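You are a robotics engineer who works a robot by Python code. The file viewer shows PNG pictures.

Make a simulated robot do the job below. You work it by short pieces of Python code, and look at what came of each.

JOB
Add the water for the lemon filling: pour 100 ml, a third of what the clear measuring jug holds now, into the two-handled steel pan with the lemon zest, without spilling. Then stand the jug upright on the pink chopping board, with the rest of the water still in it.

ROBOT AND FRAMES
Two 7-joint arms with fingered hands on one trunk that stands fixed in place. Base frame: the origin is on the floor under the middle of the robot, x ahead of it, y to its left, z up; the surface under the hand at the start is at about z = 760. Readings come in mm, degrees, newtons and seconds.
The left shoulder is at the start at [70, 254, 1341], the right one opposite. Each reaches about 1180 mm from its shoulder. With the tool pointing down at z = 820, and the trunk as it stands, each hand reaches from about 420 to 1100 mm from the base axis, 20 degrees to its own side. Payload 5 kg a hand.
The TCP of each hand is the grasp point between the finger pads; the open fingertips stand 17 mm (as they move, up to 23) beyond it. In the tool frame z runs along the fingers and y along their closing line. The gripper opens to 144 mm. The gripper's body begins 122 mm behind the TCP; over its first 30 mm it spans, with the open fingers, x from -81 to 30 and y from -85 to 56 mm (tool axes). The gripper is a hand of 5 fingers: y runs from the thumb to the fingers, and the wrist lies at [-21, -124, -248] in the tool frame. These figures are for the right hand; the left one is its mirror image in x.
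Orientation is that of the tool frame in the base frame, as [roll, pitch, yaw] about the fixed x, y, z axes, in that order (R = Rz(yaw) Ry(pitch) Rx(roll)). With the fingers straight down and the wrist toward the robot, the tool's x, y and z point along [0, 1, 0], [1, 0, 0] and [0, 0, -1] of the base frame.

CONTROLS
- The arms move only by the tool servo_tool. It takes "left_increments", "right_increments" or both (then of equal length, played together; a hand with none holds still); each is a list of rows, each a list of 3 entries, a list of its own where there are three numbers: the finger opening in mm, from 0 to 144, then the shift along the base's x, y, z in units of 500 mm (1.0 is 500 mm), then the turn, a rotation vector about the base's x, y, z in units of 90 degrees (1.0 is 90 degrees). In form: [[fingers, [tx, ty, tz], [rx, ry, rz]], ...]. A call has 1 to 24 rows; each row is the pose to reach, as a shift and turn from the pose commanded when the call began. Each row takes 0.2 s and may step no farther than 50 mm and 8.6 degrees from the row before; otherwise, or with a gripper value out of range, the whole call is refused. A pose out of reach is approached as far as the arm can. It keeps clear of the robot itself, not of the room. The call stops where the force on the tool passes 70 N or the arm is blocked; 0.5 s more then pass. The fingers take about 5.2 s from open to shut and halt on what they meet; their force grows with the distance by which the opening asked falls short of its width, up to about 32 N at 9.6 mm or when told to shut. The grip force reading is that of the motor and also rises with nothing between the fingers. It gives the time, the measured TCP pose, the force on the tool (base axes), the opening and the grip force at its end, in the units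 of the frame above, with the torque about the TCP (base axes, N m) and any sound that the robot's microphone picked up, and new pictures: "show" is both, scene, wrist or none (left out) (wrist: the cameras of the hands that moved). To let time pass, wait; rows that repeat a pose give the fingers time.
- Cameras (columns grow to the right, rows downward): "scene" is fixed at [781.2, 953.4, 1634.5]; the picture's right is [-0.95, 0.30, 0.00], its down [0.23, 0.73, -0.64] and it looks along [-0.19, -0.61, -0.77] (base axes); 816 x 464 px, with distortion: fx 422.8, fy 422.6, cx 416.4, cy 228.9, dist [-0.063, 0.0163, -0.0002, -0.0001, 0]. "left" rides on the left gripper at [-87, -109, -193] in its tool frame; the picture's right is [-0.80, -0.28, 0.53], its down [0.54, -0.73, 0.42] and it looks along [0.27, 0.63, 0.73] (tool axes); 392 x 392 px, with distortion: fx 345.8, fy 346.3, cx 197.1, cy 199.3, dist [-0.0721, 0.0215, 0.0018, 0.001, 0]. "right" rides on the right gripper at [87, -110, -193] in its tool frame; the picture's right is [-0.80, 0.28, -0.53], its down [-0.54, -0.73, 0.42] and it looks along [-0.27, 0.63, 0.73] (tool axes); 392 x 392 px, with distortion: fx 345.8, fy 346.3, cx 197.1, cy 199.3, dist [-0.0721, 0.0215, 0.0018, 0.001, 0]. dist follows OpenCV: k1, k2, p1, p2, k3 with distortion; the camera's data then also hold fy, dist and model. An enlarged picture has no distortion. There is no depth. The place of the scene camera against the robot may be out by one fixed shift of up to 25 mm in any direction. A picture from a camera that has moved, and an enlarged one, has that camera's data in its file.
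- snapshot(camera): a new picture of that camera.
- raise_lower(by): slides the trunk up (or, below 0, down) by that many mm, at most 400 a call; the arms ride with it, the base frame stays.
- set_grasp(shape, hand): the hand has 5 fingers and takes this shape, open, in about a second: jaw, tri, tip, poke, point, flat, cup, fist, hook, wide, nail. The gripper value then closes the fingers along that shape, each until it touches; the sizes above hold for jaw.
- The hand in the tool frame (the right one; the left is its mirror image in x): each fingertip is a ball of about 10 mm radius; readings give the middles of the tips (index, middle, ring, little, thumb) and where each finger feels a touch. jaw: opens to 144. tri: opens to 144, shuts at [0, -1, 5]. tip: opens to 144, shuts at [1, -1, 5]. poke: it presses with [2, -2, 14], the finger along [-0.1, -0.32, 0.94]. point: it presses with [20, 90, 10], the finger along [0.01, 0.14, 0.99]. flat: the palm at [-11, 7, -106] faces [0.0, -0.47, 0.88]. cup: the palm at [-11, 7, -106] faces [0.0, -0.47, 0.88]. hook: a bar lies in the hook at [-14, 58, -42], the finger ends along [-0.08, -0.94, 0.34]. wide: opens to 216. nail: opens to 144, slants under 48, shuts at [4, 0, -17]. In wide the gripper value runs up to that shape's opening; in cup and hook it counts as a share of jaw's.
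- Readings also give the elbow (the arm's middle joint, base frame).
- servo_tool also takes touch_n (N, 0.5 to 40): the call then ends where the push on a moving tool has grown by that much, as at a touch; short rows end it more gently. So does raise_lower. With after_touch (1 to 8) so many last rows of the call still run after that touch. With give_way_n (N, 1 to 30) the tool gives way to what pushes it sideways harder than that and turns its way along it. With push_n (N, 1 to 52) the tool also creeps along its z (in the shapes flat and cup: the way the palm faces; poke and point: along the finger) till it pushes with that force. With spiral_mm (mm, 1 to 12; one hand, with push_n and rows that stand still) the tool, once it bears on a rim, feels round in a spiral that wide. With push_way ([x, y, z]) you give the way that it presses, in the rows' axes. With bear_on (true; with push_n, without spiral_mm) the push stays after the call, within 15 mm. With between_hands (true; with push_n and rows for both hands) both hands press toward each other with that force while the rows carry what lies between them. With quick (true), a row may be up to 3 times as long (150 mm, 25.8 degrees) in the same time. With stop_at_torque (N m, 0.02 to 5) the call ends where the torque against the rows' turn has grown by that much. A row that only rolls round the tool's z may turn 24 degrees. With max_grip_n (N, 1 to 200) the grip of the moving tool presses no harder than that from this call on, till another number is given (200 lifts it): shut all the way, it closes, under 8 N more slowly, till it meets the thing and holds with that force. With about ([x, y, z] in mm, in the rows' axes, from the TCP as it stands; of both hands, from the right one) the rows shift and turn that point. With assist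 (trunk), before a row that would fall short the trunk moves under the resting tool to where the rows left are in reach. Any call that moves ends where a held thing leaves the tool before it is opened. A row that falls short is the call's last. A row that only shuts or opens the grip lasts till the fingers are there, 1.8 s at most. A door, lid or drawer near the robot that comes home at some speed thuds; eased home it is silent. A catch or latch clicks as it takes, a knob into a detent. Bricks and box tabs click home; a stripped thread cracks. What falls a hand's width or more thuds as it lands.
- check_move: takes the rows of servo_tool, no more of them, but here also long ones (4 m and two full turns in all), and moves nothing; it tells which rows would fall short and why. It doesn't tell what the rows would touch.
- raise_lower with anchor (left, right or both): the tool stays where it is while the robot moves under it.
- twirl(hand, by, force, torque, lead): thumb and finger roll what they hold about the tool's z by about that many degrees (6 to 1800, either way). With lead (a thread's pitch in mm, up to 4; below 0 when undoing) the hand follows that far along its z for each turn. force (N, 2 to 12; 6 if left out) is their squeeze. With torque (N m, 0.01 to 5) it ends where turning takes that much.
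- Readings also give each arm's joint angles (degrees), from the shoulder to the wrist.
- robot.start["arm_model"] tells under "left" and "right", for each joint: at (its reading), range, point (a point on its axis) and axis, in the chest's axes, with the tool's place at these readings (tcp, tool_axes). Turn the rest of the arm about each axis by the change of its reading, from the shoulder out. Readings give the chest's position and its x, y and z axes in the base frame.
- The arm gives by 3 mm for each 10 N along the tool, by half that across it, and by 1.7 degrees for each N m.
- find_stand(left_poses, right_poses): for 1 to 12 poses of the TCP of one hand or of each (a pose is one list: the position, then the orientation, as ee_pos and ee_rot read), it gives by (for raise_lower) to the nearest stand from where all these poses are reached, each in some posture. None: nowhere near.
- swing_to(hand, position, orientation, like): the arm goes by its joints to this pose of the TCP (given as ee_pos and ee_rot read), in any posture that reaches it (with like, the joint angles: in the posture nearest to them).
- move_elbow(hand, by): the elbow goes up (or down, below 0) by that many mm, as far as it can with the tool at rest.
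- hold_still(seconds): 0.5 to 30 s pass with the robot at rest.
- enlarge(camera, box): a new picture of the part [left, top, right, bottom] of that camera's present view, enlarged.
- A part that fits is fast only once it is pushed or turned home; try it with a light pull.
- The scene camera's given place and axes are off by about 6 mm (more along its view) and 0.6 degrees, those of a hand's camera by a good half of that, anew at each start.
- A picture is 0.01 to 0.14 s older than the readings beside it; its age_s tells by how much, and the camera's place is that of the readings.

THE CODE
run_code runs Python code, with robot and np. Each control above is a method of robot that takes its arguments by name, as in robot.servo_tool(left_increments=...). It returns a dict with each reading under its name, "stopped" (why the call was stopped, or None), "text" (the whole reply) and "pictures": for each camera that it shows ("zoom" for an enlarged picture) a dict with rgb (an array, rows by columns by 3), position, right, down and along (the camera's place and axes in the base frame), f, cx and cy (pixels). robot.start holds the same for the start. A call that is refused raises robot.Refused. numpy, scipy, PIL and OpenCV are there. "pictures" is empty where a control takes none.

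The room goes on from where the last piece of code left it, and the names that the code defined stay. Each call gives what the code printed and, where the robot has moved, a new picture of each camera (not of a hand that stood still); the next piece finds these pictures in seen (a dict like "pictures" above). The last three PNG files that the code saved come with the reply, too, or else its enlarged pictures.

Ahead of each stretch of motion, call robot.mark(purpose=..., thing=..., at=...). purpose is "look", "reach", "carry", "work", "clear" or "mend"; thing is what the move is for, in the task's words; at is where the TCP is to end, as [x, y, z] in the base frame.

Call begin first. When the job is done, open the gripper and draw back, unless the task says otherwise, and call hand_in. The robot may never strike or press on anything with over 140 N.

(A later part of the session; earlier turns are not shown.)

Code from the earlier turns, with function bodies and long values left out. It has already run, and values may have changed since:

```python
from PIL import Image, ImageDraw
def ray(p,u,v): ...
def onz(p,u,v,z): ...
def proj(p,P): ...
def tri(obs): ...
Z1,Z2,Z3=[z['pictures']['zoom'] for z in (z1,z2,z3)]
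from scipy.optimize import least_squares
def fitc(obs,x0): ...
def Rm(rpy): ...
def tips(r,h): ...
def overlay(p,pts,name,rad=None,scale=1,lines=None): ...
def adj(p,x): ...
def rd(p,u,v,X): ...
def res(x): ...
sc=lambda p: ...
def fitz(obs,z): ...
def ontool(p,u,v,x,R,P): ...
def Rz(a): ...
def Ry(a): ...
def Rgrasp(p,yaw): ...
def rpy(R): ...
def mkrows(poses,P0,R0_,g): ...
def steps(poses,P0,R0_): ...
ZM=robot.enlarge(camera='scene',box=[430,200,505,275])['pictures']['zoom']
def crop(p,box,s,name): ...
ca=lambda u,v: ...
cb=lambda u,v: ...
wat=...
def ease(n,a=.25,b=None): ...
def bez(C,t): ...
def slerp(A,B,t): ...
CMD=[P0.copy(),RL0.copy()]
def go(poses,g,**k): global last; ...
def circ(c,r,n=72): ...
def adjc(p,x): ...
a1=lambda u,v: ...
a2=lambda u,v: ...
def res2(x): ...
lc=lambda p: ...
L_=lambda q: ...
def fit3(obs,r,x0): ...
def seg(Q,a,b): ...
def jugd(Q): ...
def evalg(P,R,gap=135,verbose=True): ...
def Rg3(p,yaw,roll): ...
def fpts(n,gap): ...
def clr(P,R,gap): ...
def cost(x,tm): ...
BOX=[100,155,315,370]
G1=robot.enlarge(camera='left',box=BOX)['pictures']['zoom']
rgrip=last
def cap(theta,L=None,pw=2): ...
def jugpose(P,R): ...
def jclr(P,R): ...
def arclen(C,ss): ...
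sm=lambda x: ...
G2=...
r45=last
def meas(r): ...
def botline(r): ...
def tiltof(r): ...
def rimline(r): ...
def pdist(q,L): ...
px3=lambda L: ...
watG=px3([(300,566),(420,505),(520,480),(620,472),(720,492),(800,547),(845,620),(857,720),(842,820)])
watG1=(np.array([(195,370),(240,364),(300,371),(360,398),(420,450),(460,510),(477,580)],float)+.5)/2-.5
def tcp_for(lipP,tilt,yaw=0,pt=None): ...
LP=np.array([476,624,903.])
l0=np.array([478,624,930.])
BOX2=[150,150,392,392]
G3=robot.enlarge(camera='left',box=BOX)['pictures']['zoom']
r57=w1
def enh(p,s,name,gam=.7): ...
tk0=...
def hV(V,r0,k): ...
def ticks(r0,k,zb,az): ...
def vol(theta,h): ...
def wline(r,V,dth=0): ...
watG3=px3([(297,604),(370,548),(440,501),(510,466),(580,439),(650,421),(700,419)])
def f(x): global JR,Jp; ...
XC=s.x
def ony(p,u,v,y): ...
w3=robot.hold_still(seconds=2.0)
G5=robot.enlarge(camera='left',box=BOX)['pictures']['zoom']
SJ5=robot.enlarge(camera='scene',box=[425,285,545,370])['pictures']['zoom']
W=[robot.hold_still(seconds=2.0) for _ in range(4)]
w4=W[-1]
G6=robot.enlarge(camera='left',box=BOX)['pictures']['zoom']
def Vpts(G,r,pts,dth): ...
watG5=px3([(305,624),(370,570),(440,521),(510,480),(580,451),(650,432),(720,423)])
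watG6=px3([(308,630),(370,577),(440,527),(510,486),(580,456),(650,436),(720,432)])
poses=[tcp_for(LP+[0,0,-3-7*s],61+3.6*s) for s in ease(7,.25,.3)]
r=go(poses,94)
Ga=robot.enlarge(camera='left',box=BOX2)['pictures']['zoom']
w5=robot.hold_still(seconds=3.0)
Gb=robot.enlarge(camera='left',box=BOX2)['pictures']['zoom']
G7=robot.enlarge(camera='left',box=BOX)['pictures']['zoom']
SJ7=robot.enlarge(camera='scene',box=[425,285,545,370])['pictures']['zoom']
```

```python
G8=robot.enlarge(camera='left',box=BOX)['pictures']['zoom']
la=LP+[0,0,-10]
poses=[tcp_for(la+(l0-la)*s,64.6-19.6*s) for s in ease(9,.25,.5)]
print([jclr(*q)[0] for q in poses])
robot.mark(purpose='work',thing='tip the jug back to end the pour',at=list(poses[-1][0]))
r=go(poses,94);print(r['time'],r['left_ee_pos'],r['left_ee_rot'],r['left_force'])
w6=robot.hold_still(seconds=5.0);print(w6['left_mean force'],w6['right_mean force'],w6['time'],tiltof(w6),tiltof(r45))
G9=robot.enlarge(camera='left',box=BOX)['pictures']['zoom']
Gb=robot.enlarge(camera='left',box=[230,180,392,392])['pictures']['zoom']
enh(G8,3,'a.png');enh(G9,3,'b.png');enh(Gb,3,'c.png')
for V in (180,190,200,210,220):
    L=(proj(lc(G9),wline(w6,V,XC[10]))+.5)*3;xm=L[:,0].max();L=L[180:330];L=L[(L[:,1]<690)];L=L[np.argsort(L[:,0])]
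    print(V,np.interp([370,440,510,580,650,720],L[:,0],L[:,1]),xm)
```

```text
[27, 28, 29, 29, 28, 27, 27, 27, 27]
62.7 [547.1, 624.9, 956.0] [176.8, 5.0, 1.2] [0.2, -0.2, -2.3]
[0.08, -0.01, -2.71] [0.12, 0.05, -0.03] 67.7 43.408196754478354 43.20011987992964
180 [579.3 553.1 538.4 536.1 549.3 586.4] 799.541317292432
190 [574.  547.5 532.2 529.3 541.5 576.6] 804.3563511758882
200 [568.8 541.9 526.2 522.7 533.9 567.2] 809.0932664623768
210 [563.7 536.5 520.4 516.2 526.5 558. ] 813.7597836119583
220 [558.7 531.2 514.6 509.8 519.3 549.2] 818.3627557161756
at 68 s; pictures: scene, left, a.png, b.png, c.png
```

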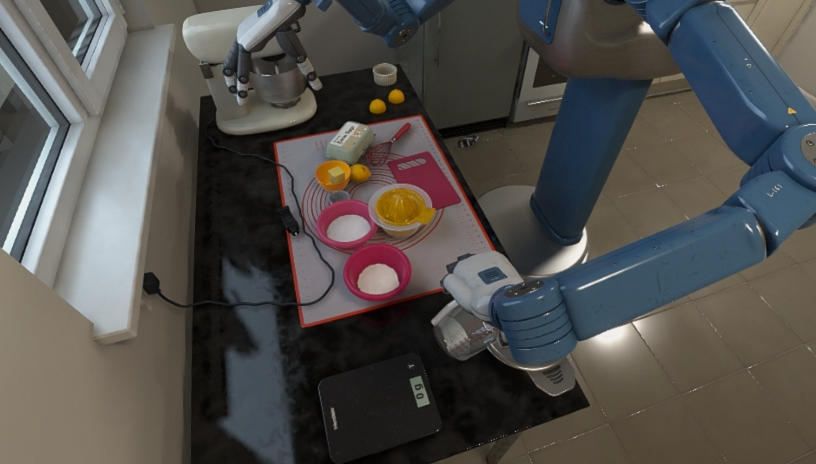

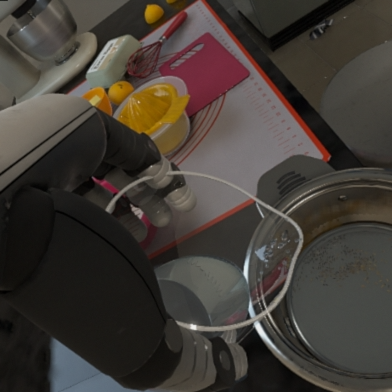

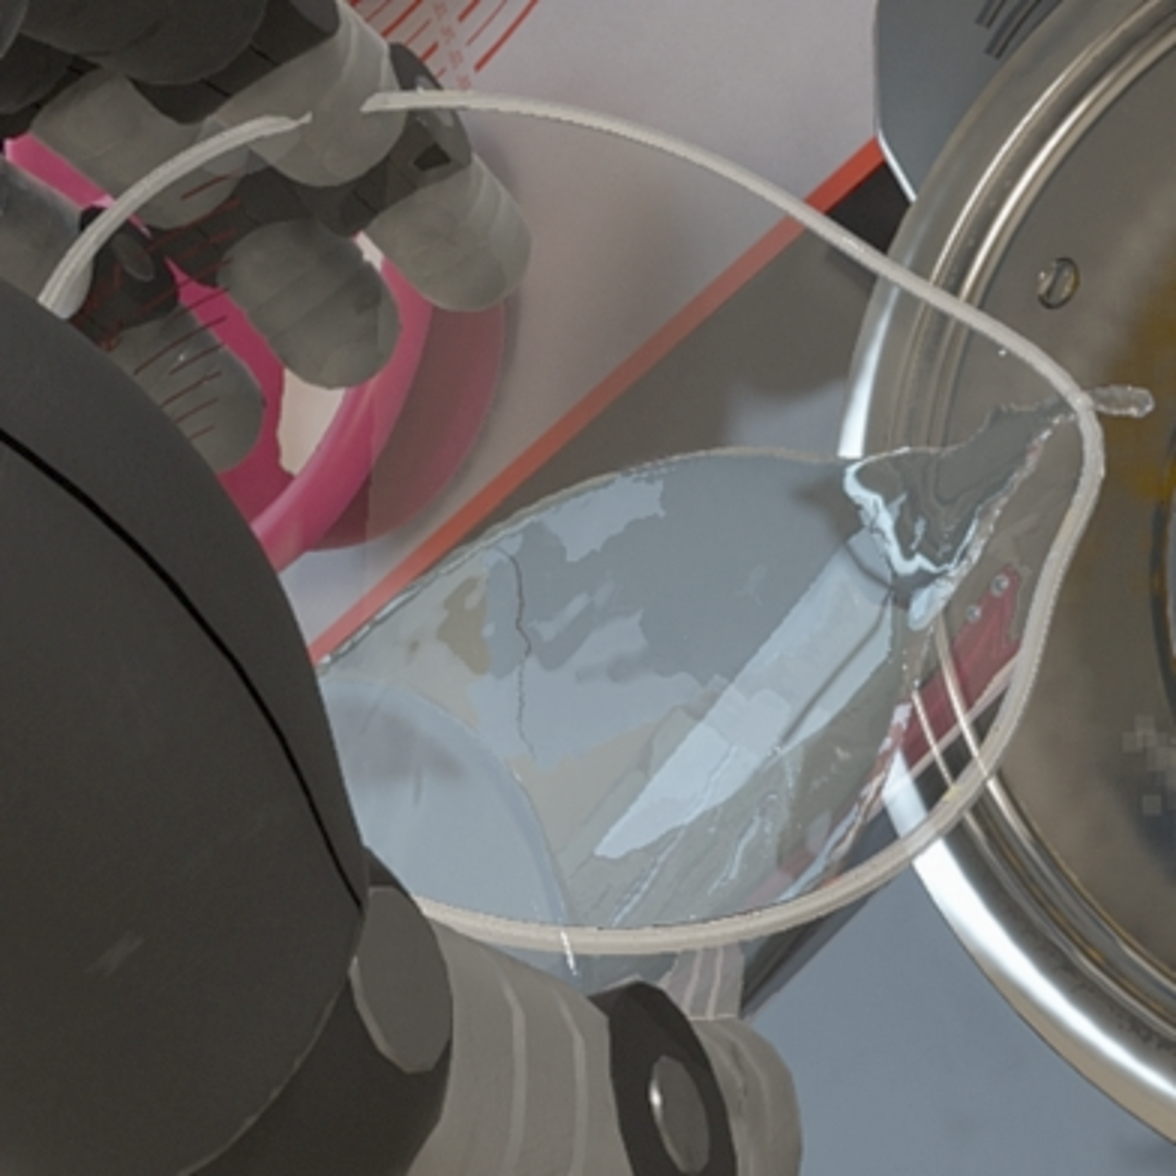

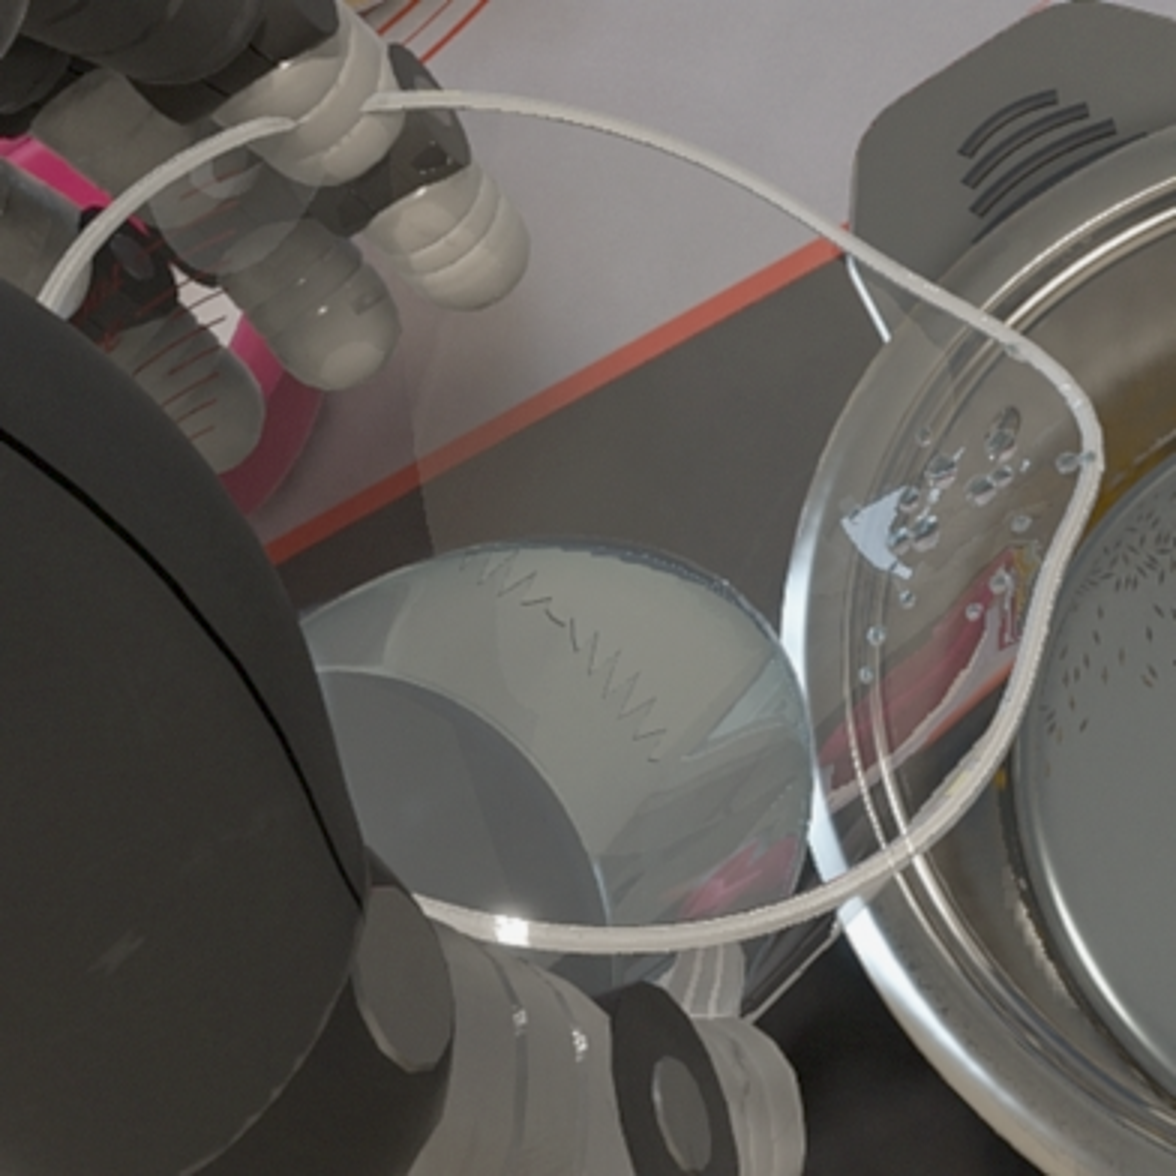

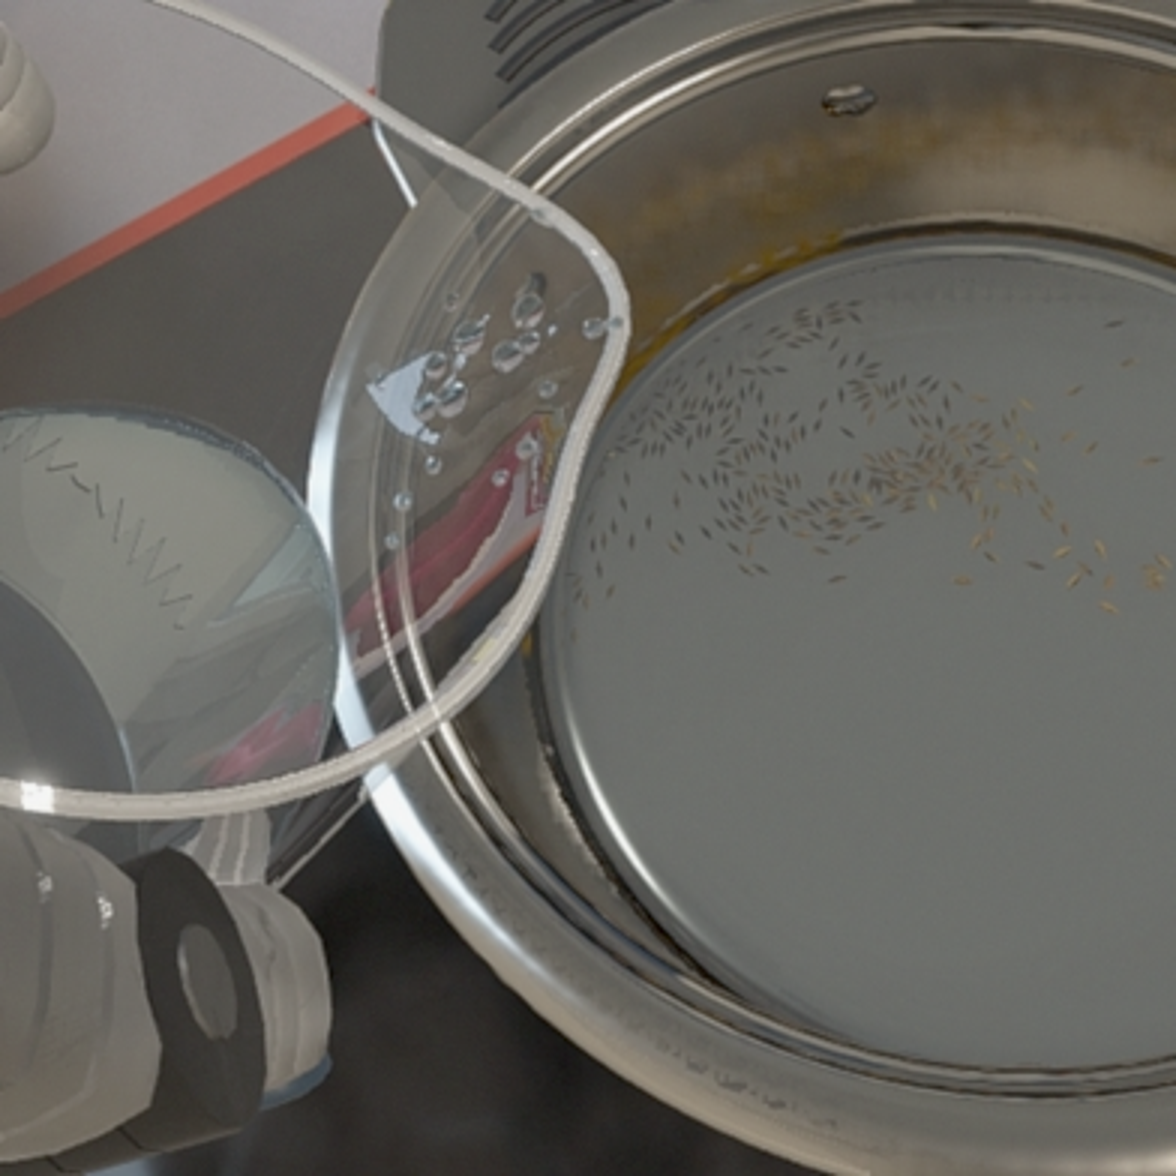

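```python
Gd=robot.enlarge(camera='left',box=[140,20,260,130])['pictures']['zoom'];enh(Gd,2,'c.png')
BP=np.array([487,97,766.])
Pe,Re=tcp_for(BP+[0,0,14],0,pt=[0,0,0])
Pa,Ra=CMD[0].copy(),CMD[1].copy()
n=24;ss=ease(n,.3,.42)
Ps=arclen([Pa,Pa+[-5,-40,70],[480,400,1005],[470,110,1020],[Pe[0],Pe[1]-25,1010],Pe+[0,0,70],Pe],ss)
poses=[(P,slerp(Ra,Re,sm((i+1)/n/.55))) for i,P in enumerate(Ps)]
cl=np.array([jclr(*q) for q in poses]);print(cl.T);print(steps(poses,Pa,Ra).max(0))
ck=robot.check_move(left_increments=mkrows(poses,Pa,Ra,94))['text'];print(ck)
if cl.min()>=20 and 'every row' in ck:
    robot.mark(purpose='carry',thing='clear measuring jug to the pink chopping board',at=list(Pe-[0,0,14]))
    r=go(poses,94);print(r['text'])
    G10=robot.enlarge(camera='left',box=BOX)['pictures']['zoom']
    Image.fromarray(np.hstack([G1['rgb'],G10['rgb']])).resize((1568,784),Image.BICUBIC).save('a.png')
    SB=robot.enlarge(camera='scene',box=[365,115,485,220])['pictures']['zoom'];enh(SB,2,'b.png',1)
```

```text
[[ 26  25  26  26  32  41  50  56  67  88 118 152 190 228 265 300 321 321 315 310 308 307 307 307]
 [137 137 135 130 123 115 109 106 105 108 117 132 151 172 196 220 236 239 229 218 212 208 207 207]
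 [257 256 254 240 215 184 150 118  91  72  64  62  60  57  59  59  48  35  32  30  28  28  28  28]]
[41.4  5.1]
every row is in reach
left fingertips at the last pose, as now bent (base frame): [[476.0, 37.0, 885.0], [493.0, 36.0, 868.0], [511.0, 42.0, 853.0], [538.0, 40.0, 849.0], [475.0, 160.0, 878.0]]
time: 72.8
left_ee_pos: [483.2, 98.0, 882.4]
left_ee_rot: [177.9, 49.9, 1.6]
left_force: [1.1, -0.3, -3.2]
left_torque: [0.03, 0.0, -0.02]
left_finger_gap: 102.3
left_grasp_force: 29.0
left_shape: jaw
left_fingertips: [[-8.1, 62.3, 5.5], [16.5, 63.2, 5.0], [39.1, 57.8, 0.2], [60.1, 60.6, -18.1], [-0.1, -60.3, 5.9]]
left_touch: [[-8.0, 56.0, -2.1], [13.6, 54.1, 5.3], [36.0, 51.1, 1.5], -, [0.6, -54.2, -1.6]]
left_joint angles: [43.3, 38.2, -61.4, 91.4, 114.9, -85.6, -29.0]
left_elbow: [345.8, 518.0, 1071.1]
right_ee_pos: [829.7, 75.8, 1134.1]
right_ee_rot: [-179.9, 0.2, 89.9]
right_force: [0.4, -0.4, 0.1]
right_torque: [0.0, 0.0, 0.01]
right_finger_gap: 143.6
right_grasp_force: 0.1
right_shape: jaw
right_fingertips: [[9.8, 80.5, 4.9], [-16.1, 82.3, 6.1], [-39.4, 82.4, 0.0], [-60.7, 79.3, -25.9], [0.4, -82.9, 3.6]]
right_joint angles: [58.8, -2.0, -38.3, 87.3, 12.1, -105.4, 40.1]
right_elbow: [482.2, -213.0, 1123.8]
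left joints allow a turn about the tool's z of: [110.0, -230.0]
trunk travel left (down, up): [-438.0, 502.0]
chest position: [8.8, 2.6, 1340.0]
chest axes: [[1.0, 0.0, -0.0062], [0.0, 1.0, -0.0015], [0.0062, 0.0015, 1.0]]
at 73 s; pictures: scene, left, c.png, a.png, b.png
```

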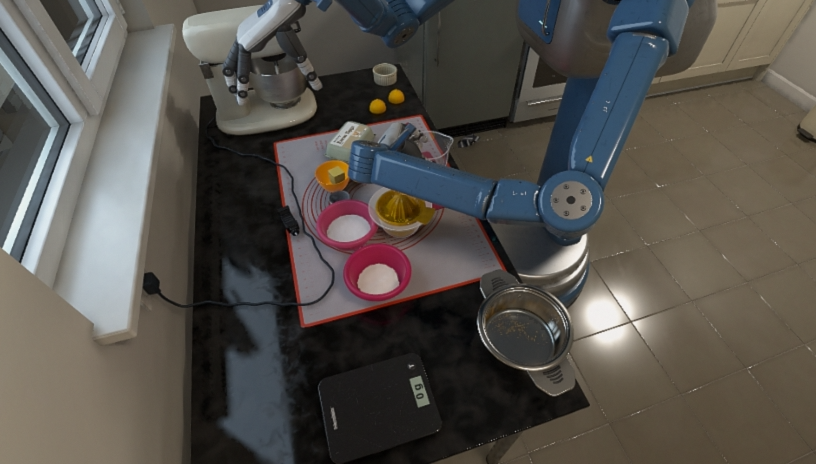

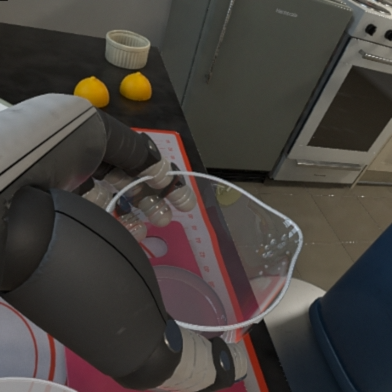

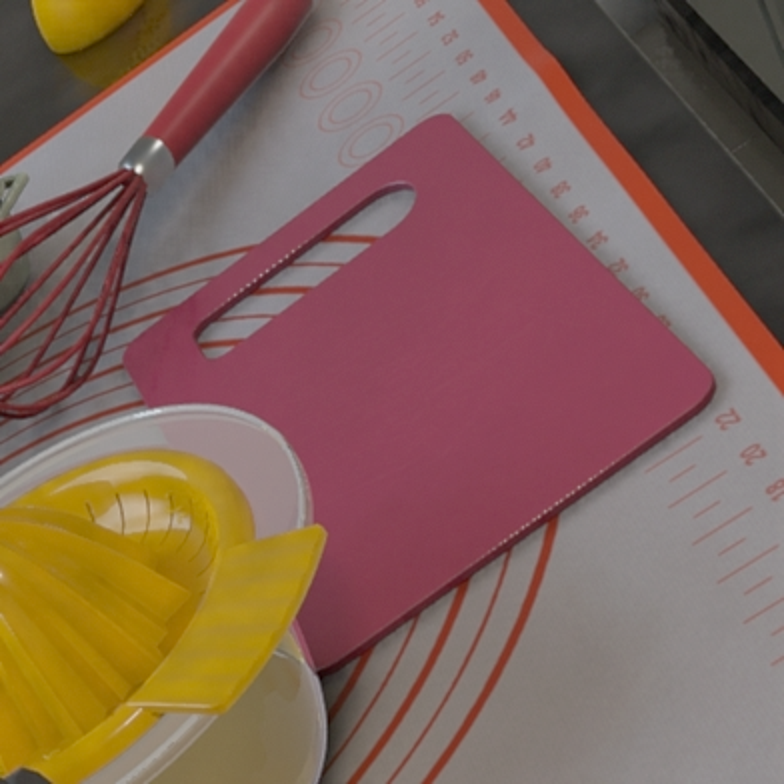

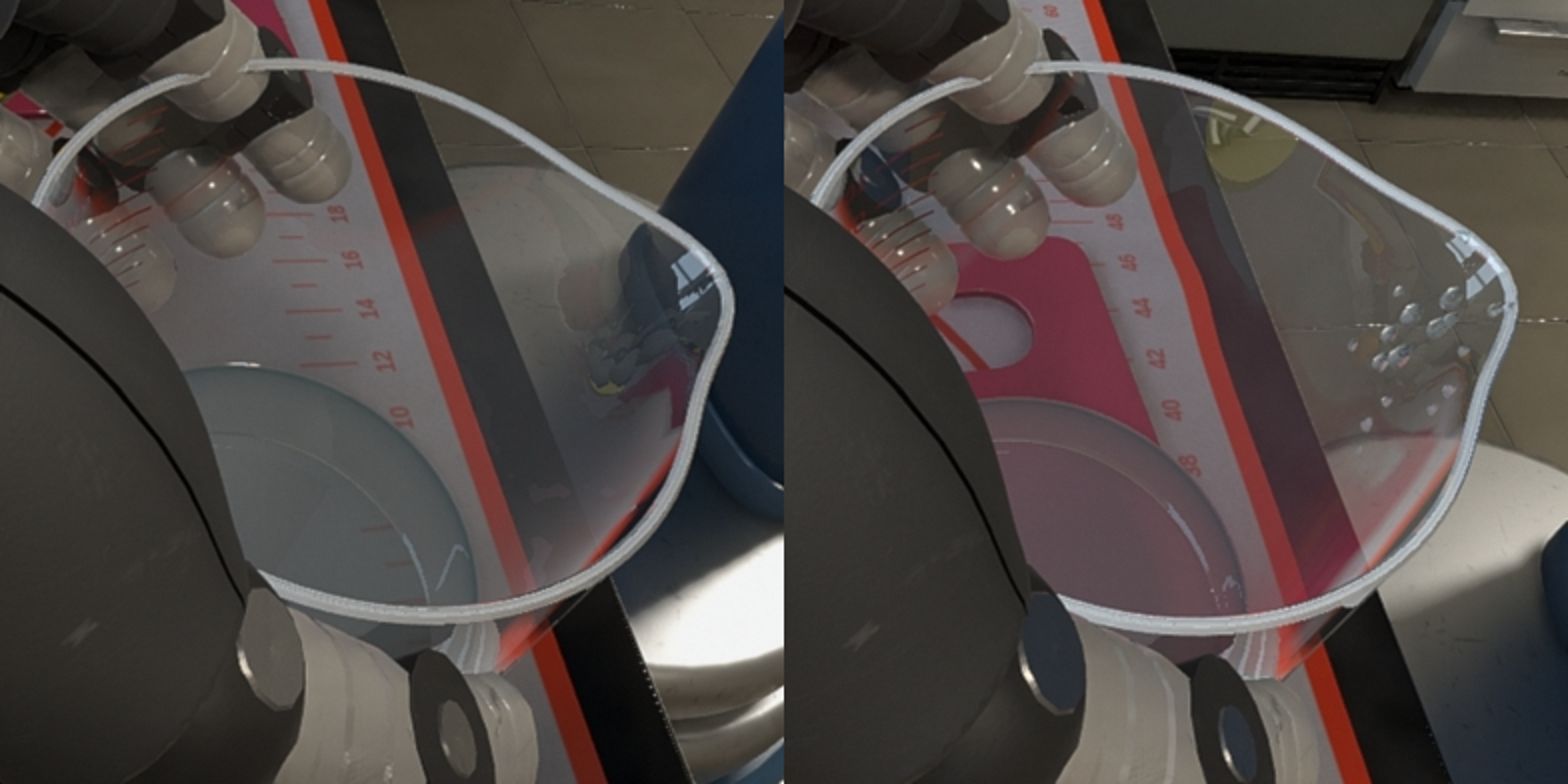

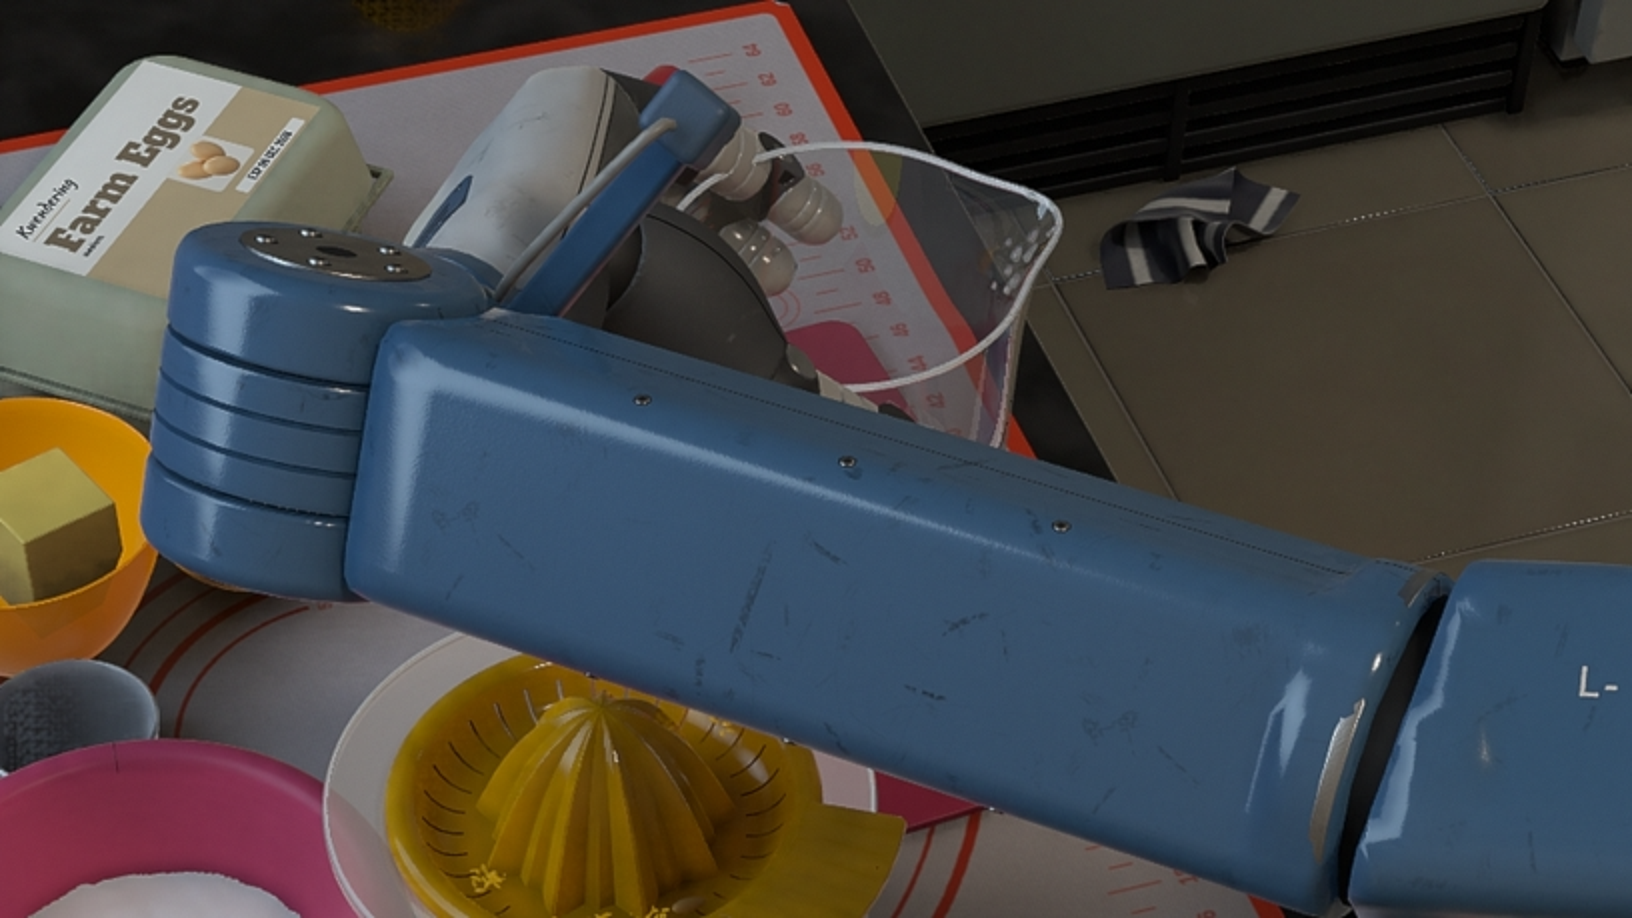

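```python
r10=last
print(Vpts(G10,r10,(np.array([(205,399),(240,397),(300,406),(360,434),(410,478),(445,533),(462,590)],float)+.5)/2-.5,0))
Pa,Ra=CMD[0].copy(),CMD[1].copy()
poses=[(Pa-[0,0,d],Ra) for d in (2,5,8,10.5,12.5,14,15.5,17,18,19,20,21)]
r=go(poses,94,touch_n=2.5);print(r['text'])
```

```text
[200.9 205.9 214.2 218.3 220.3 221.5 223.5]
STOPPED stopped in row 10 (left hand): the force on the tool changed by as much as was asked; the commanded pose now lies on the row's line, as far along as the tool got
time: 75.2
left_ee_pos: [482.8, 98.7, 865.1]
left_ee_rot: [178.0, 50.0, 1.8]
left_force: [0.3, 0.3, -1.3]
left_torque: [0.01, -0.04, -0.02]
left_finger_gap: 102.4
left_grasp_force: 28.5
left_shape: jaw
left_fingertips: [[-8.1, 62.3, 5.5], [16.5, 63.2, 5.0], [39.0, 57.6, -0.8], [60.1, 60.6, -18.1], [-0.1, -60.3, 5.9]]
left_touch: [[-7.7, 55.3, -2.2], [14.6, 55.4, 5.6], [36.0, 50.6, 1.5], -, [-0.4, -54.2, -1.9]]
left_joint angles: [42.5, 37.7, -61.6, 90.0, 114.0, -85.4, -30.4]
left_elbow: [343.6, 513.1, 1061.1]
right_ee_pos: [829.9, 75.7, 1133.8]
right_ee_rot: [-179.9, 0.2, 89.8]
right_force: [0.6, -0.2, -0.4]
right_torque: [0.0, -0.02, 0.01]
right_finger_gap: 143.6
right_grasp_force: 0.1
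right_shape: jaw
right_fingertips: [[9.8, 80.5, 4.9], [-16.1, 82.3, 6.1], [-39.4, 82.4, 0.0], [-60.7, 79.3, -25.9], [0.4, -82.9, 3.6]]
right_joint angles: [58.8, -2.0, -38.3, 87.3, 12.1, -105.4, 40.1]
right_elbow: [485.7, -217.2, 1120.7]
left joints allow a turn about the tool's z of: [110.0, -230.0]
trunk travel left (down, up): [-438.0, 502.0]
chest position: [8.8, 2.6, 1340.0]
chest axes: [[1.0, 0.0, -0.0062], [0.0, 1.0, -0.0015], [0.0062, 0.0015, 1.0]]
stopped in row 10 (left hand): the force on the tool changed by as much as was asked; the commanded pose now lies on the row's line, as far along as the tool got
at 75 s; pictures: scene, left
```

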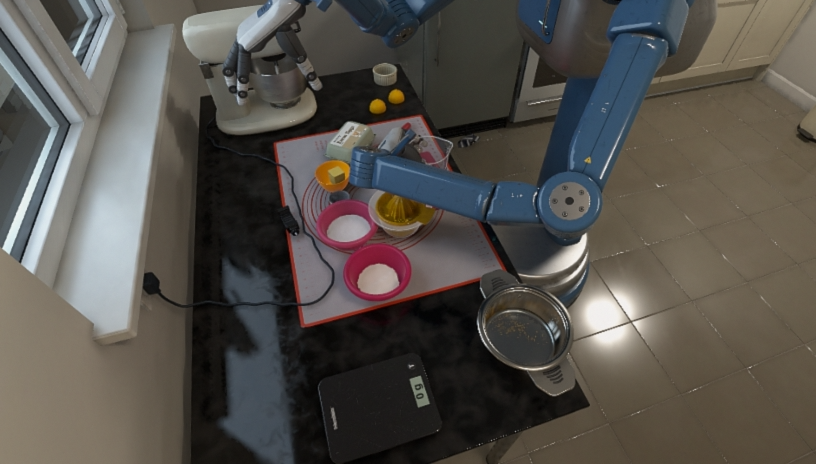

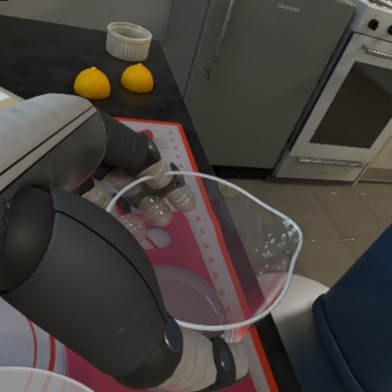

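```python
Pa,Ra=CMD[0].copy(),CMD[1].copy()
Pe=np.array([475,150,1055.])
P1=Pa-[0,0,.6]
Ps=arclen([P1,P1+[18,0,55],P1+[25,0,110],Pe],ease(14,.45,.4))
poses=[(P1,Ra)]*6+[(P,Ra) for P in Ps]
gs=[100,106,112,118,124,128,132,136,140]+[144]*11
print(robot.check_move(left_increments=mkrows(poses,Pa,Ra,gs))['text'])
robot.mark(purpose='clear',thing='clear measuring jug',at=list(Pe))
r=go(poses,gs);print(r['text'])
F1=robot.enlarge(camera='scene',box=[385,130,460,205])['pictures']['zoom'];crop(F1,(200,0,640,459),3,'a.png')
F2=robot.enlarge(camera='scene',box=[410,265,600,410])['pictures']['zoom'];enh(F2,2,'b.png',.7)
F3=robot.enlarge(camera='scene',box=[300,100,520,300])['pictures']['zoom'];Image.fromarray(np.vstack([Z3['rgb'],F3['rgb']])).save('c.png')
```

```text
every row is in reach
left fingertips at the last pose, as now bent (base frame): [[469.0, 88.0, 1059.0], [485.0, 87.0, 1042.0], [504.0, 93.0, 1028.0], [531.0, 92.0, 1023.0], [468.0, 211.0, 1051.0]]
time: 80.5
left_ee_pos: [475.5, 150.3, 1055.9]
left_ee_rot: [178.0, 50.0, 1.8]
left_force: [0.3, -0.4, 0.2]
left_torque: [0.01, 0.02, 0.03]
left_finger_gap: 139.5
left_grasp_force: 0.0
left_shape: jaw
left_fingertips: [[-9.4, 81.5, 4.1], [16.7, 81.4, 4.9], [38.7, 83.4, 0.5], [61.1, 80.3, -26.3], [0.0, -83.2, 3.0]]
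left_joint angles: [50.1, 46.6, -53.7, 103.9, 124.7, -91.1, -16.6]
left_elbow: [345.8, 572.9, 1136.3]
right_ee_pos: [829.6, 75.8, 1134.1]
right_ee_rot: [-179.9, 0.2, 89.9]
right_force: [0.2, -0.2, -0.2]
right_torque: [0.05, -0.01, 0.01]
right_finger_gap: 143.6
right_grasp_force: 0.1
right_shape: jaw
right_fingertips: [[9.8, 80.5, 4.9], [-16.1, 82.3, 6.1], [-39.4, 82.4, 0.0], [-60.7, 79.3, -25.9], [0.4, -82.9, 3.6]]
right_joint angles: [58.8, -2.0, -38.3, 87.3, 12.1, -105.4, 40.1]
right_elbow: [485.7, -217.2, 1120.7]
left joints allow a turn about the tool's z of: [80.0, -160.0]
trunk travel left (down, up): [-438.0, 502.0]
chest position: [8.5, 3.1, 1340.1]
chest axes: [[1.0, 0.0, -0.006], [0.0, 1.0, -0.0019], [0.006, 0.0019, 1.0]]
at 80 s; pictures: scene, left, a.png, b.png, c.png
```

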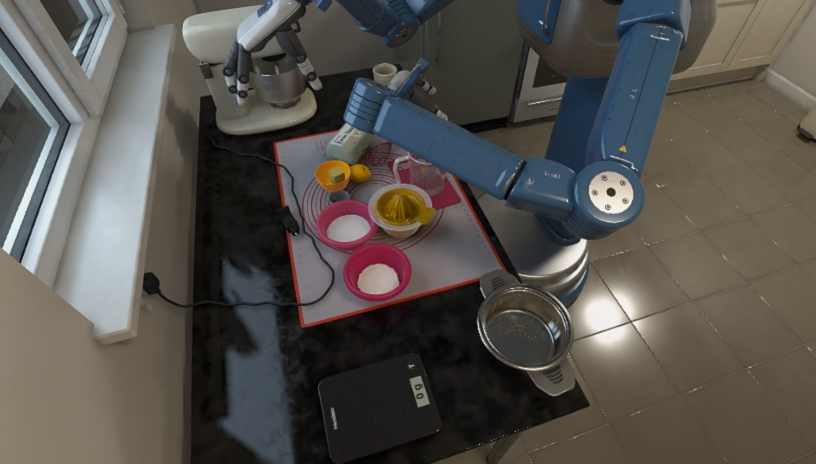

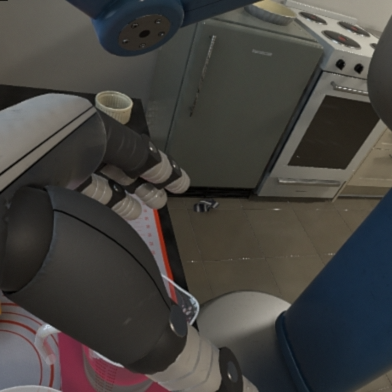

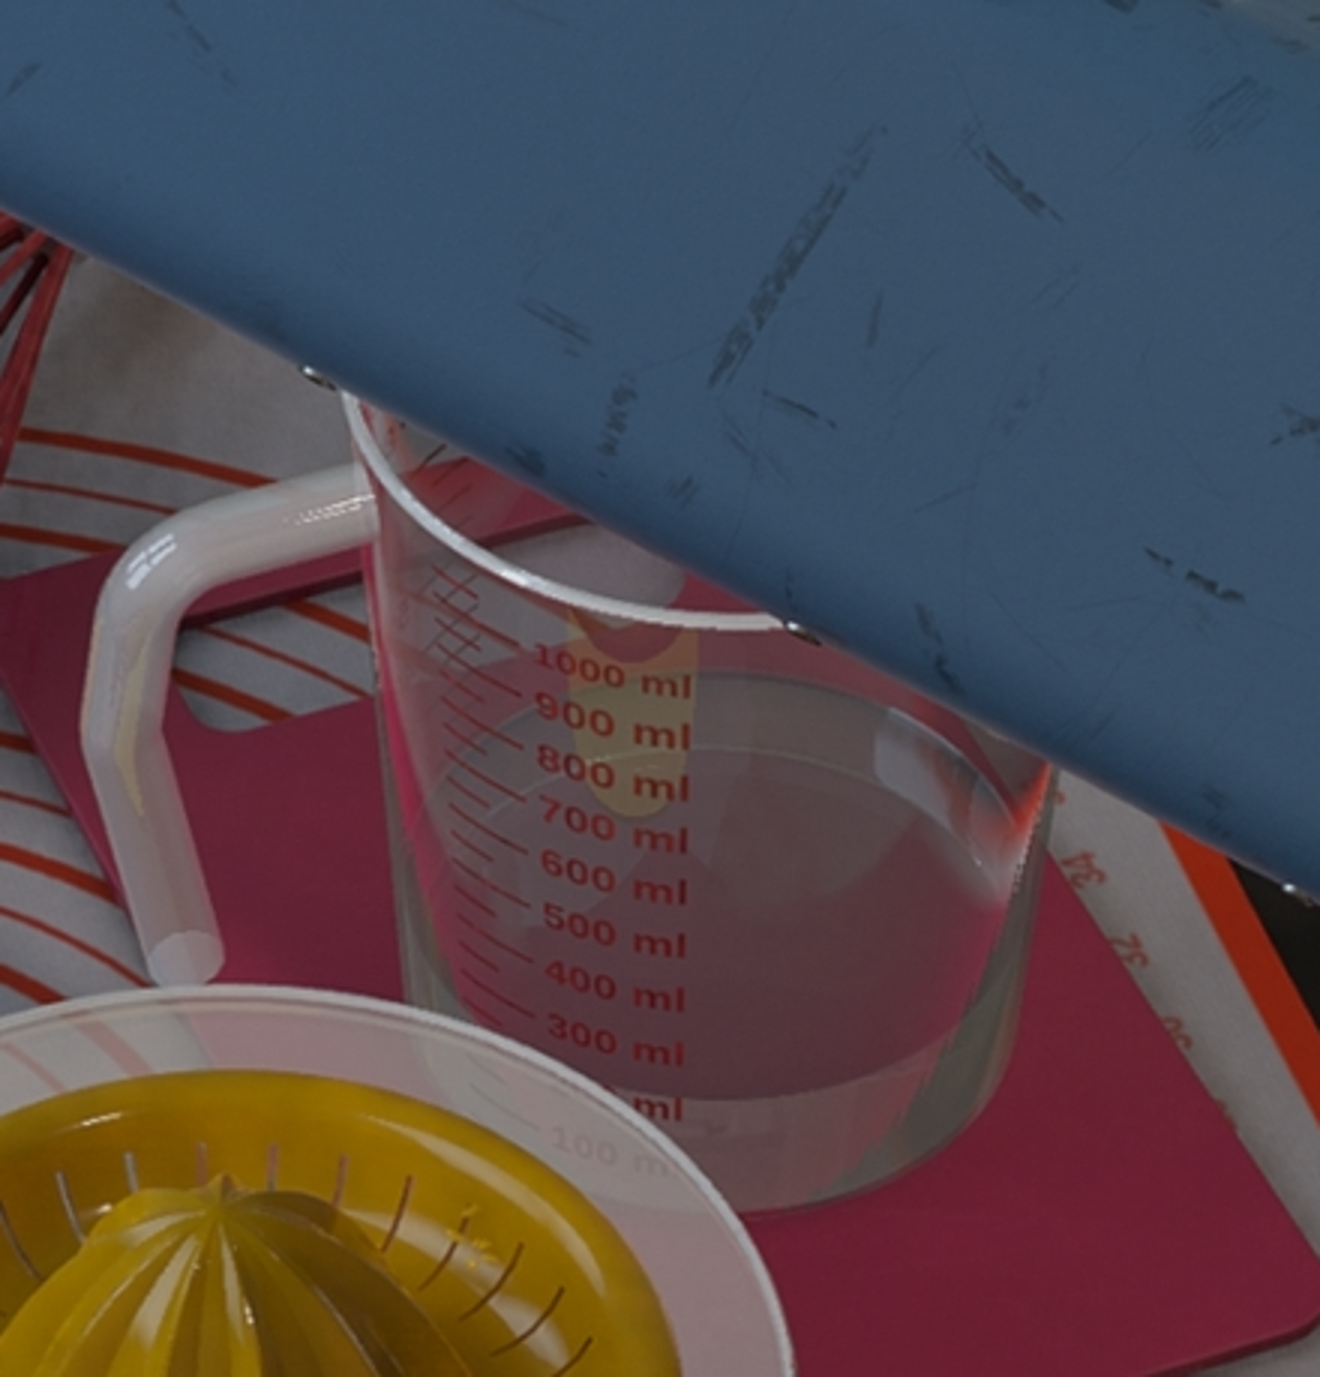

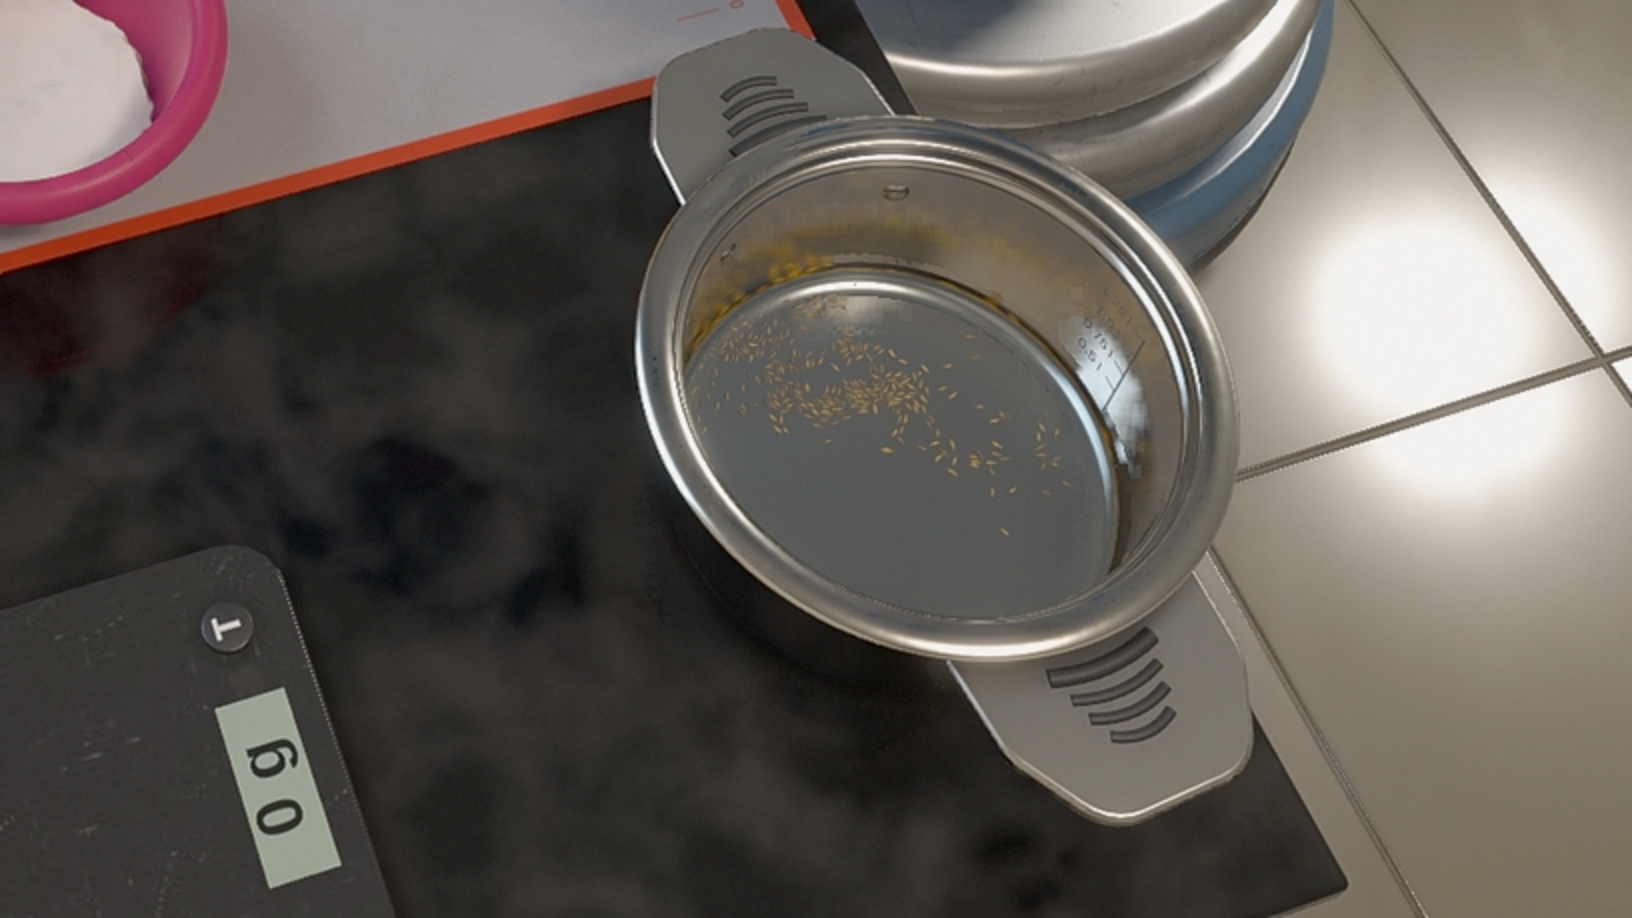

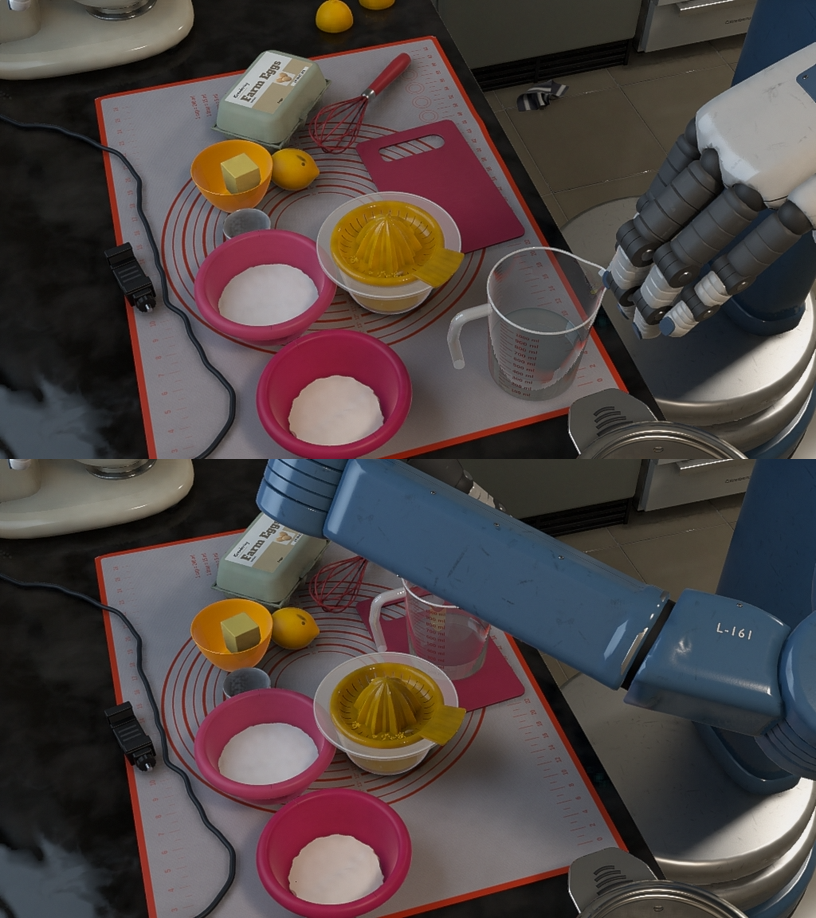

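```python
cf=lambda L:(np.array(L,float)+.5)/3-.5+[200,0]
tkF=cf([(538,1128),(537,1075),(535,1021),(533,965),(531,909),(528,855),(525,801),(523,747),(521,695),(519,644)])
watF=cf([(470,738),(540,697),(620,676),(720,670),(820,683),(900,711),(960,752),(1005,815),(620,1087),(740,1101),(830,1091),(900,1066)])
def lev(p,tk,wp,O0,use):
    def f(x):
        O=np.array([x[0],x[1],O0[2]])
        o=list(((proj(p,ticks(47.65,.065,1.5,x[2])+O)-tk)[use]).ravel()/.5)
        for u,v in wp:o.append((np.hypot(*(onz(p,u,v,O0[2]+1.5+x[3])[:2]-O[:2]))-(47.65+.065*x[3]+x[4]))/.3)
        return o
    s=least_squares(f,[O0[0],O0[1],37,30,0]);h=s.x[3]
    return np.round(s.x,2).tolist(),round(np.pi*((47.65+.065*h)**3-47.65**3)/3/.065/1000),np.std(s.fun)
print('start',lev(sc(ZM),tk0,[q[1:] for q in wat],[480,378,761],list(range(10))))
print('end',lev(sc(F1),tkF,watF,[486,96,765],[0,2,3,4,5,6,7,8,9]))
F4=robot.enlarge(camera='left',box=[70,320,170,392])['pictures']['zoom'];enh(F4,3,'a.png',.8)
```

```text
start ([480.36, 378.68, 36.88, 41.45, -0.51], 313, np.float64(0.7818747289204873))
end ([488.27, 96.57, 39.87, 27.91, 0.46], 207, np.float64(1.3912503722641674))
at 80 s; pictures: a.png
```

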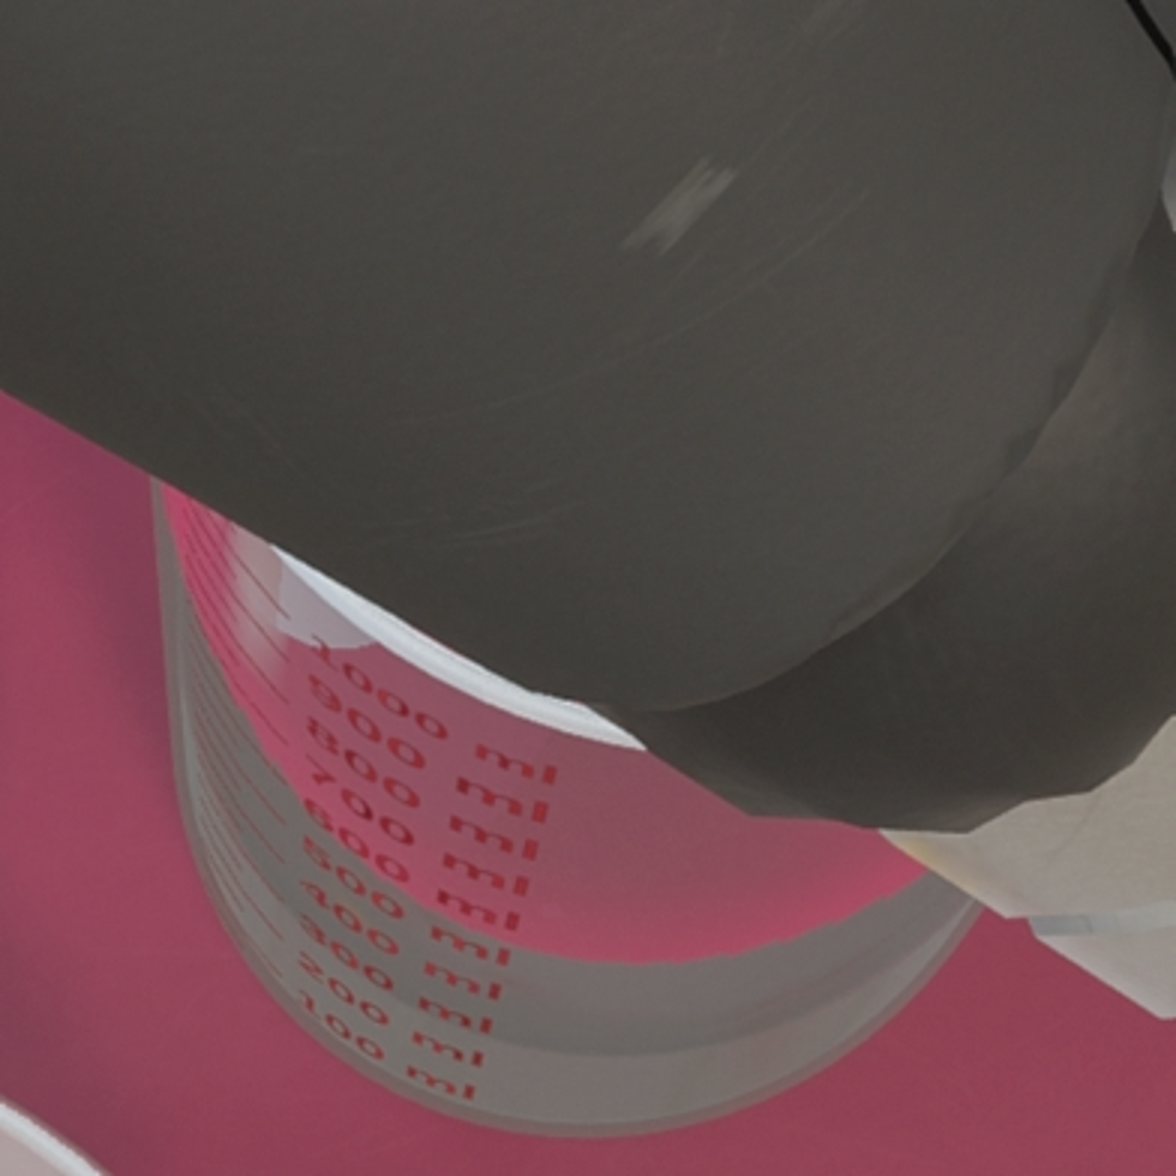

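Request:
hand_in()

```text
Handed in.
```

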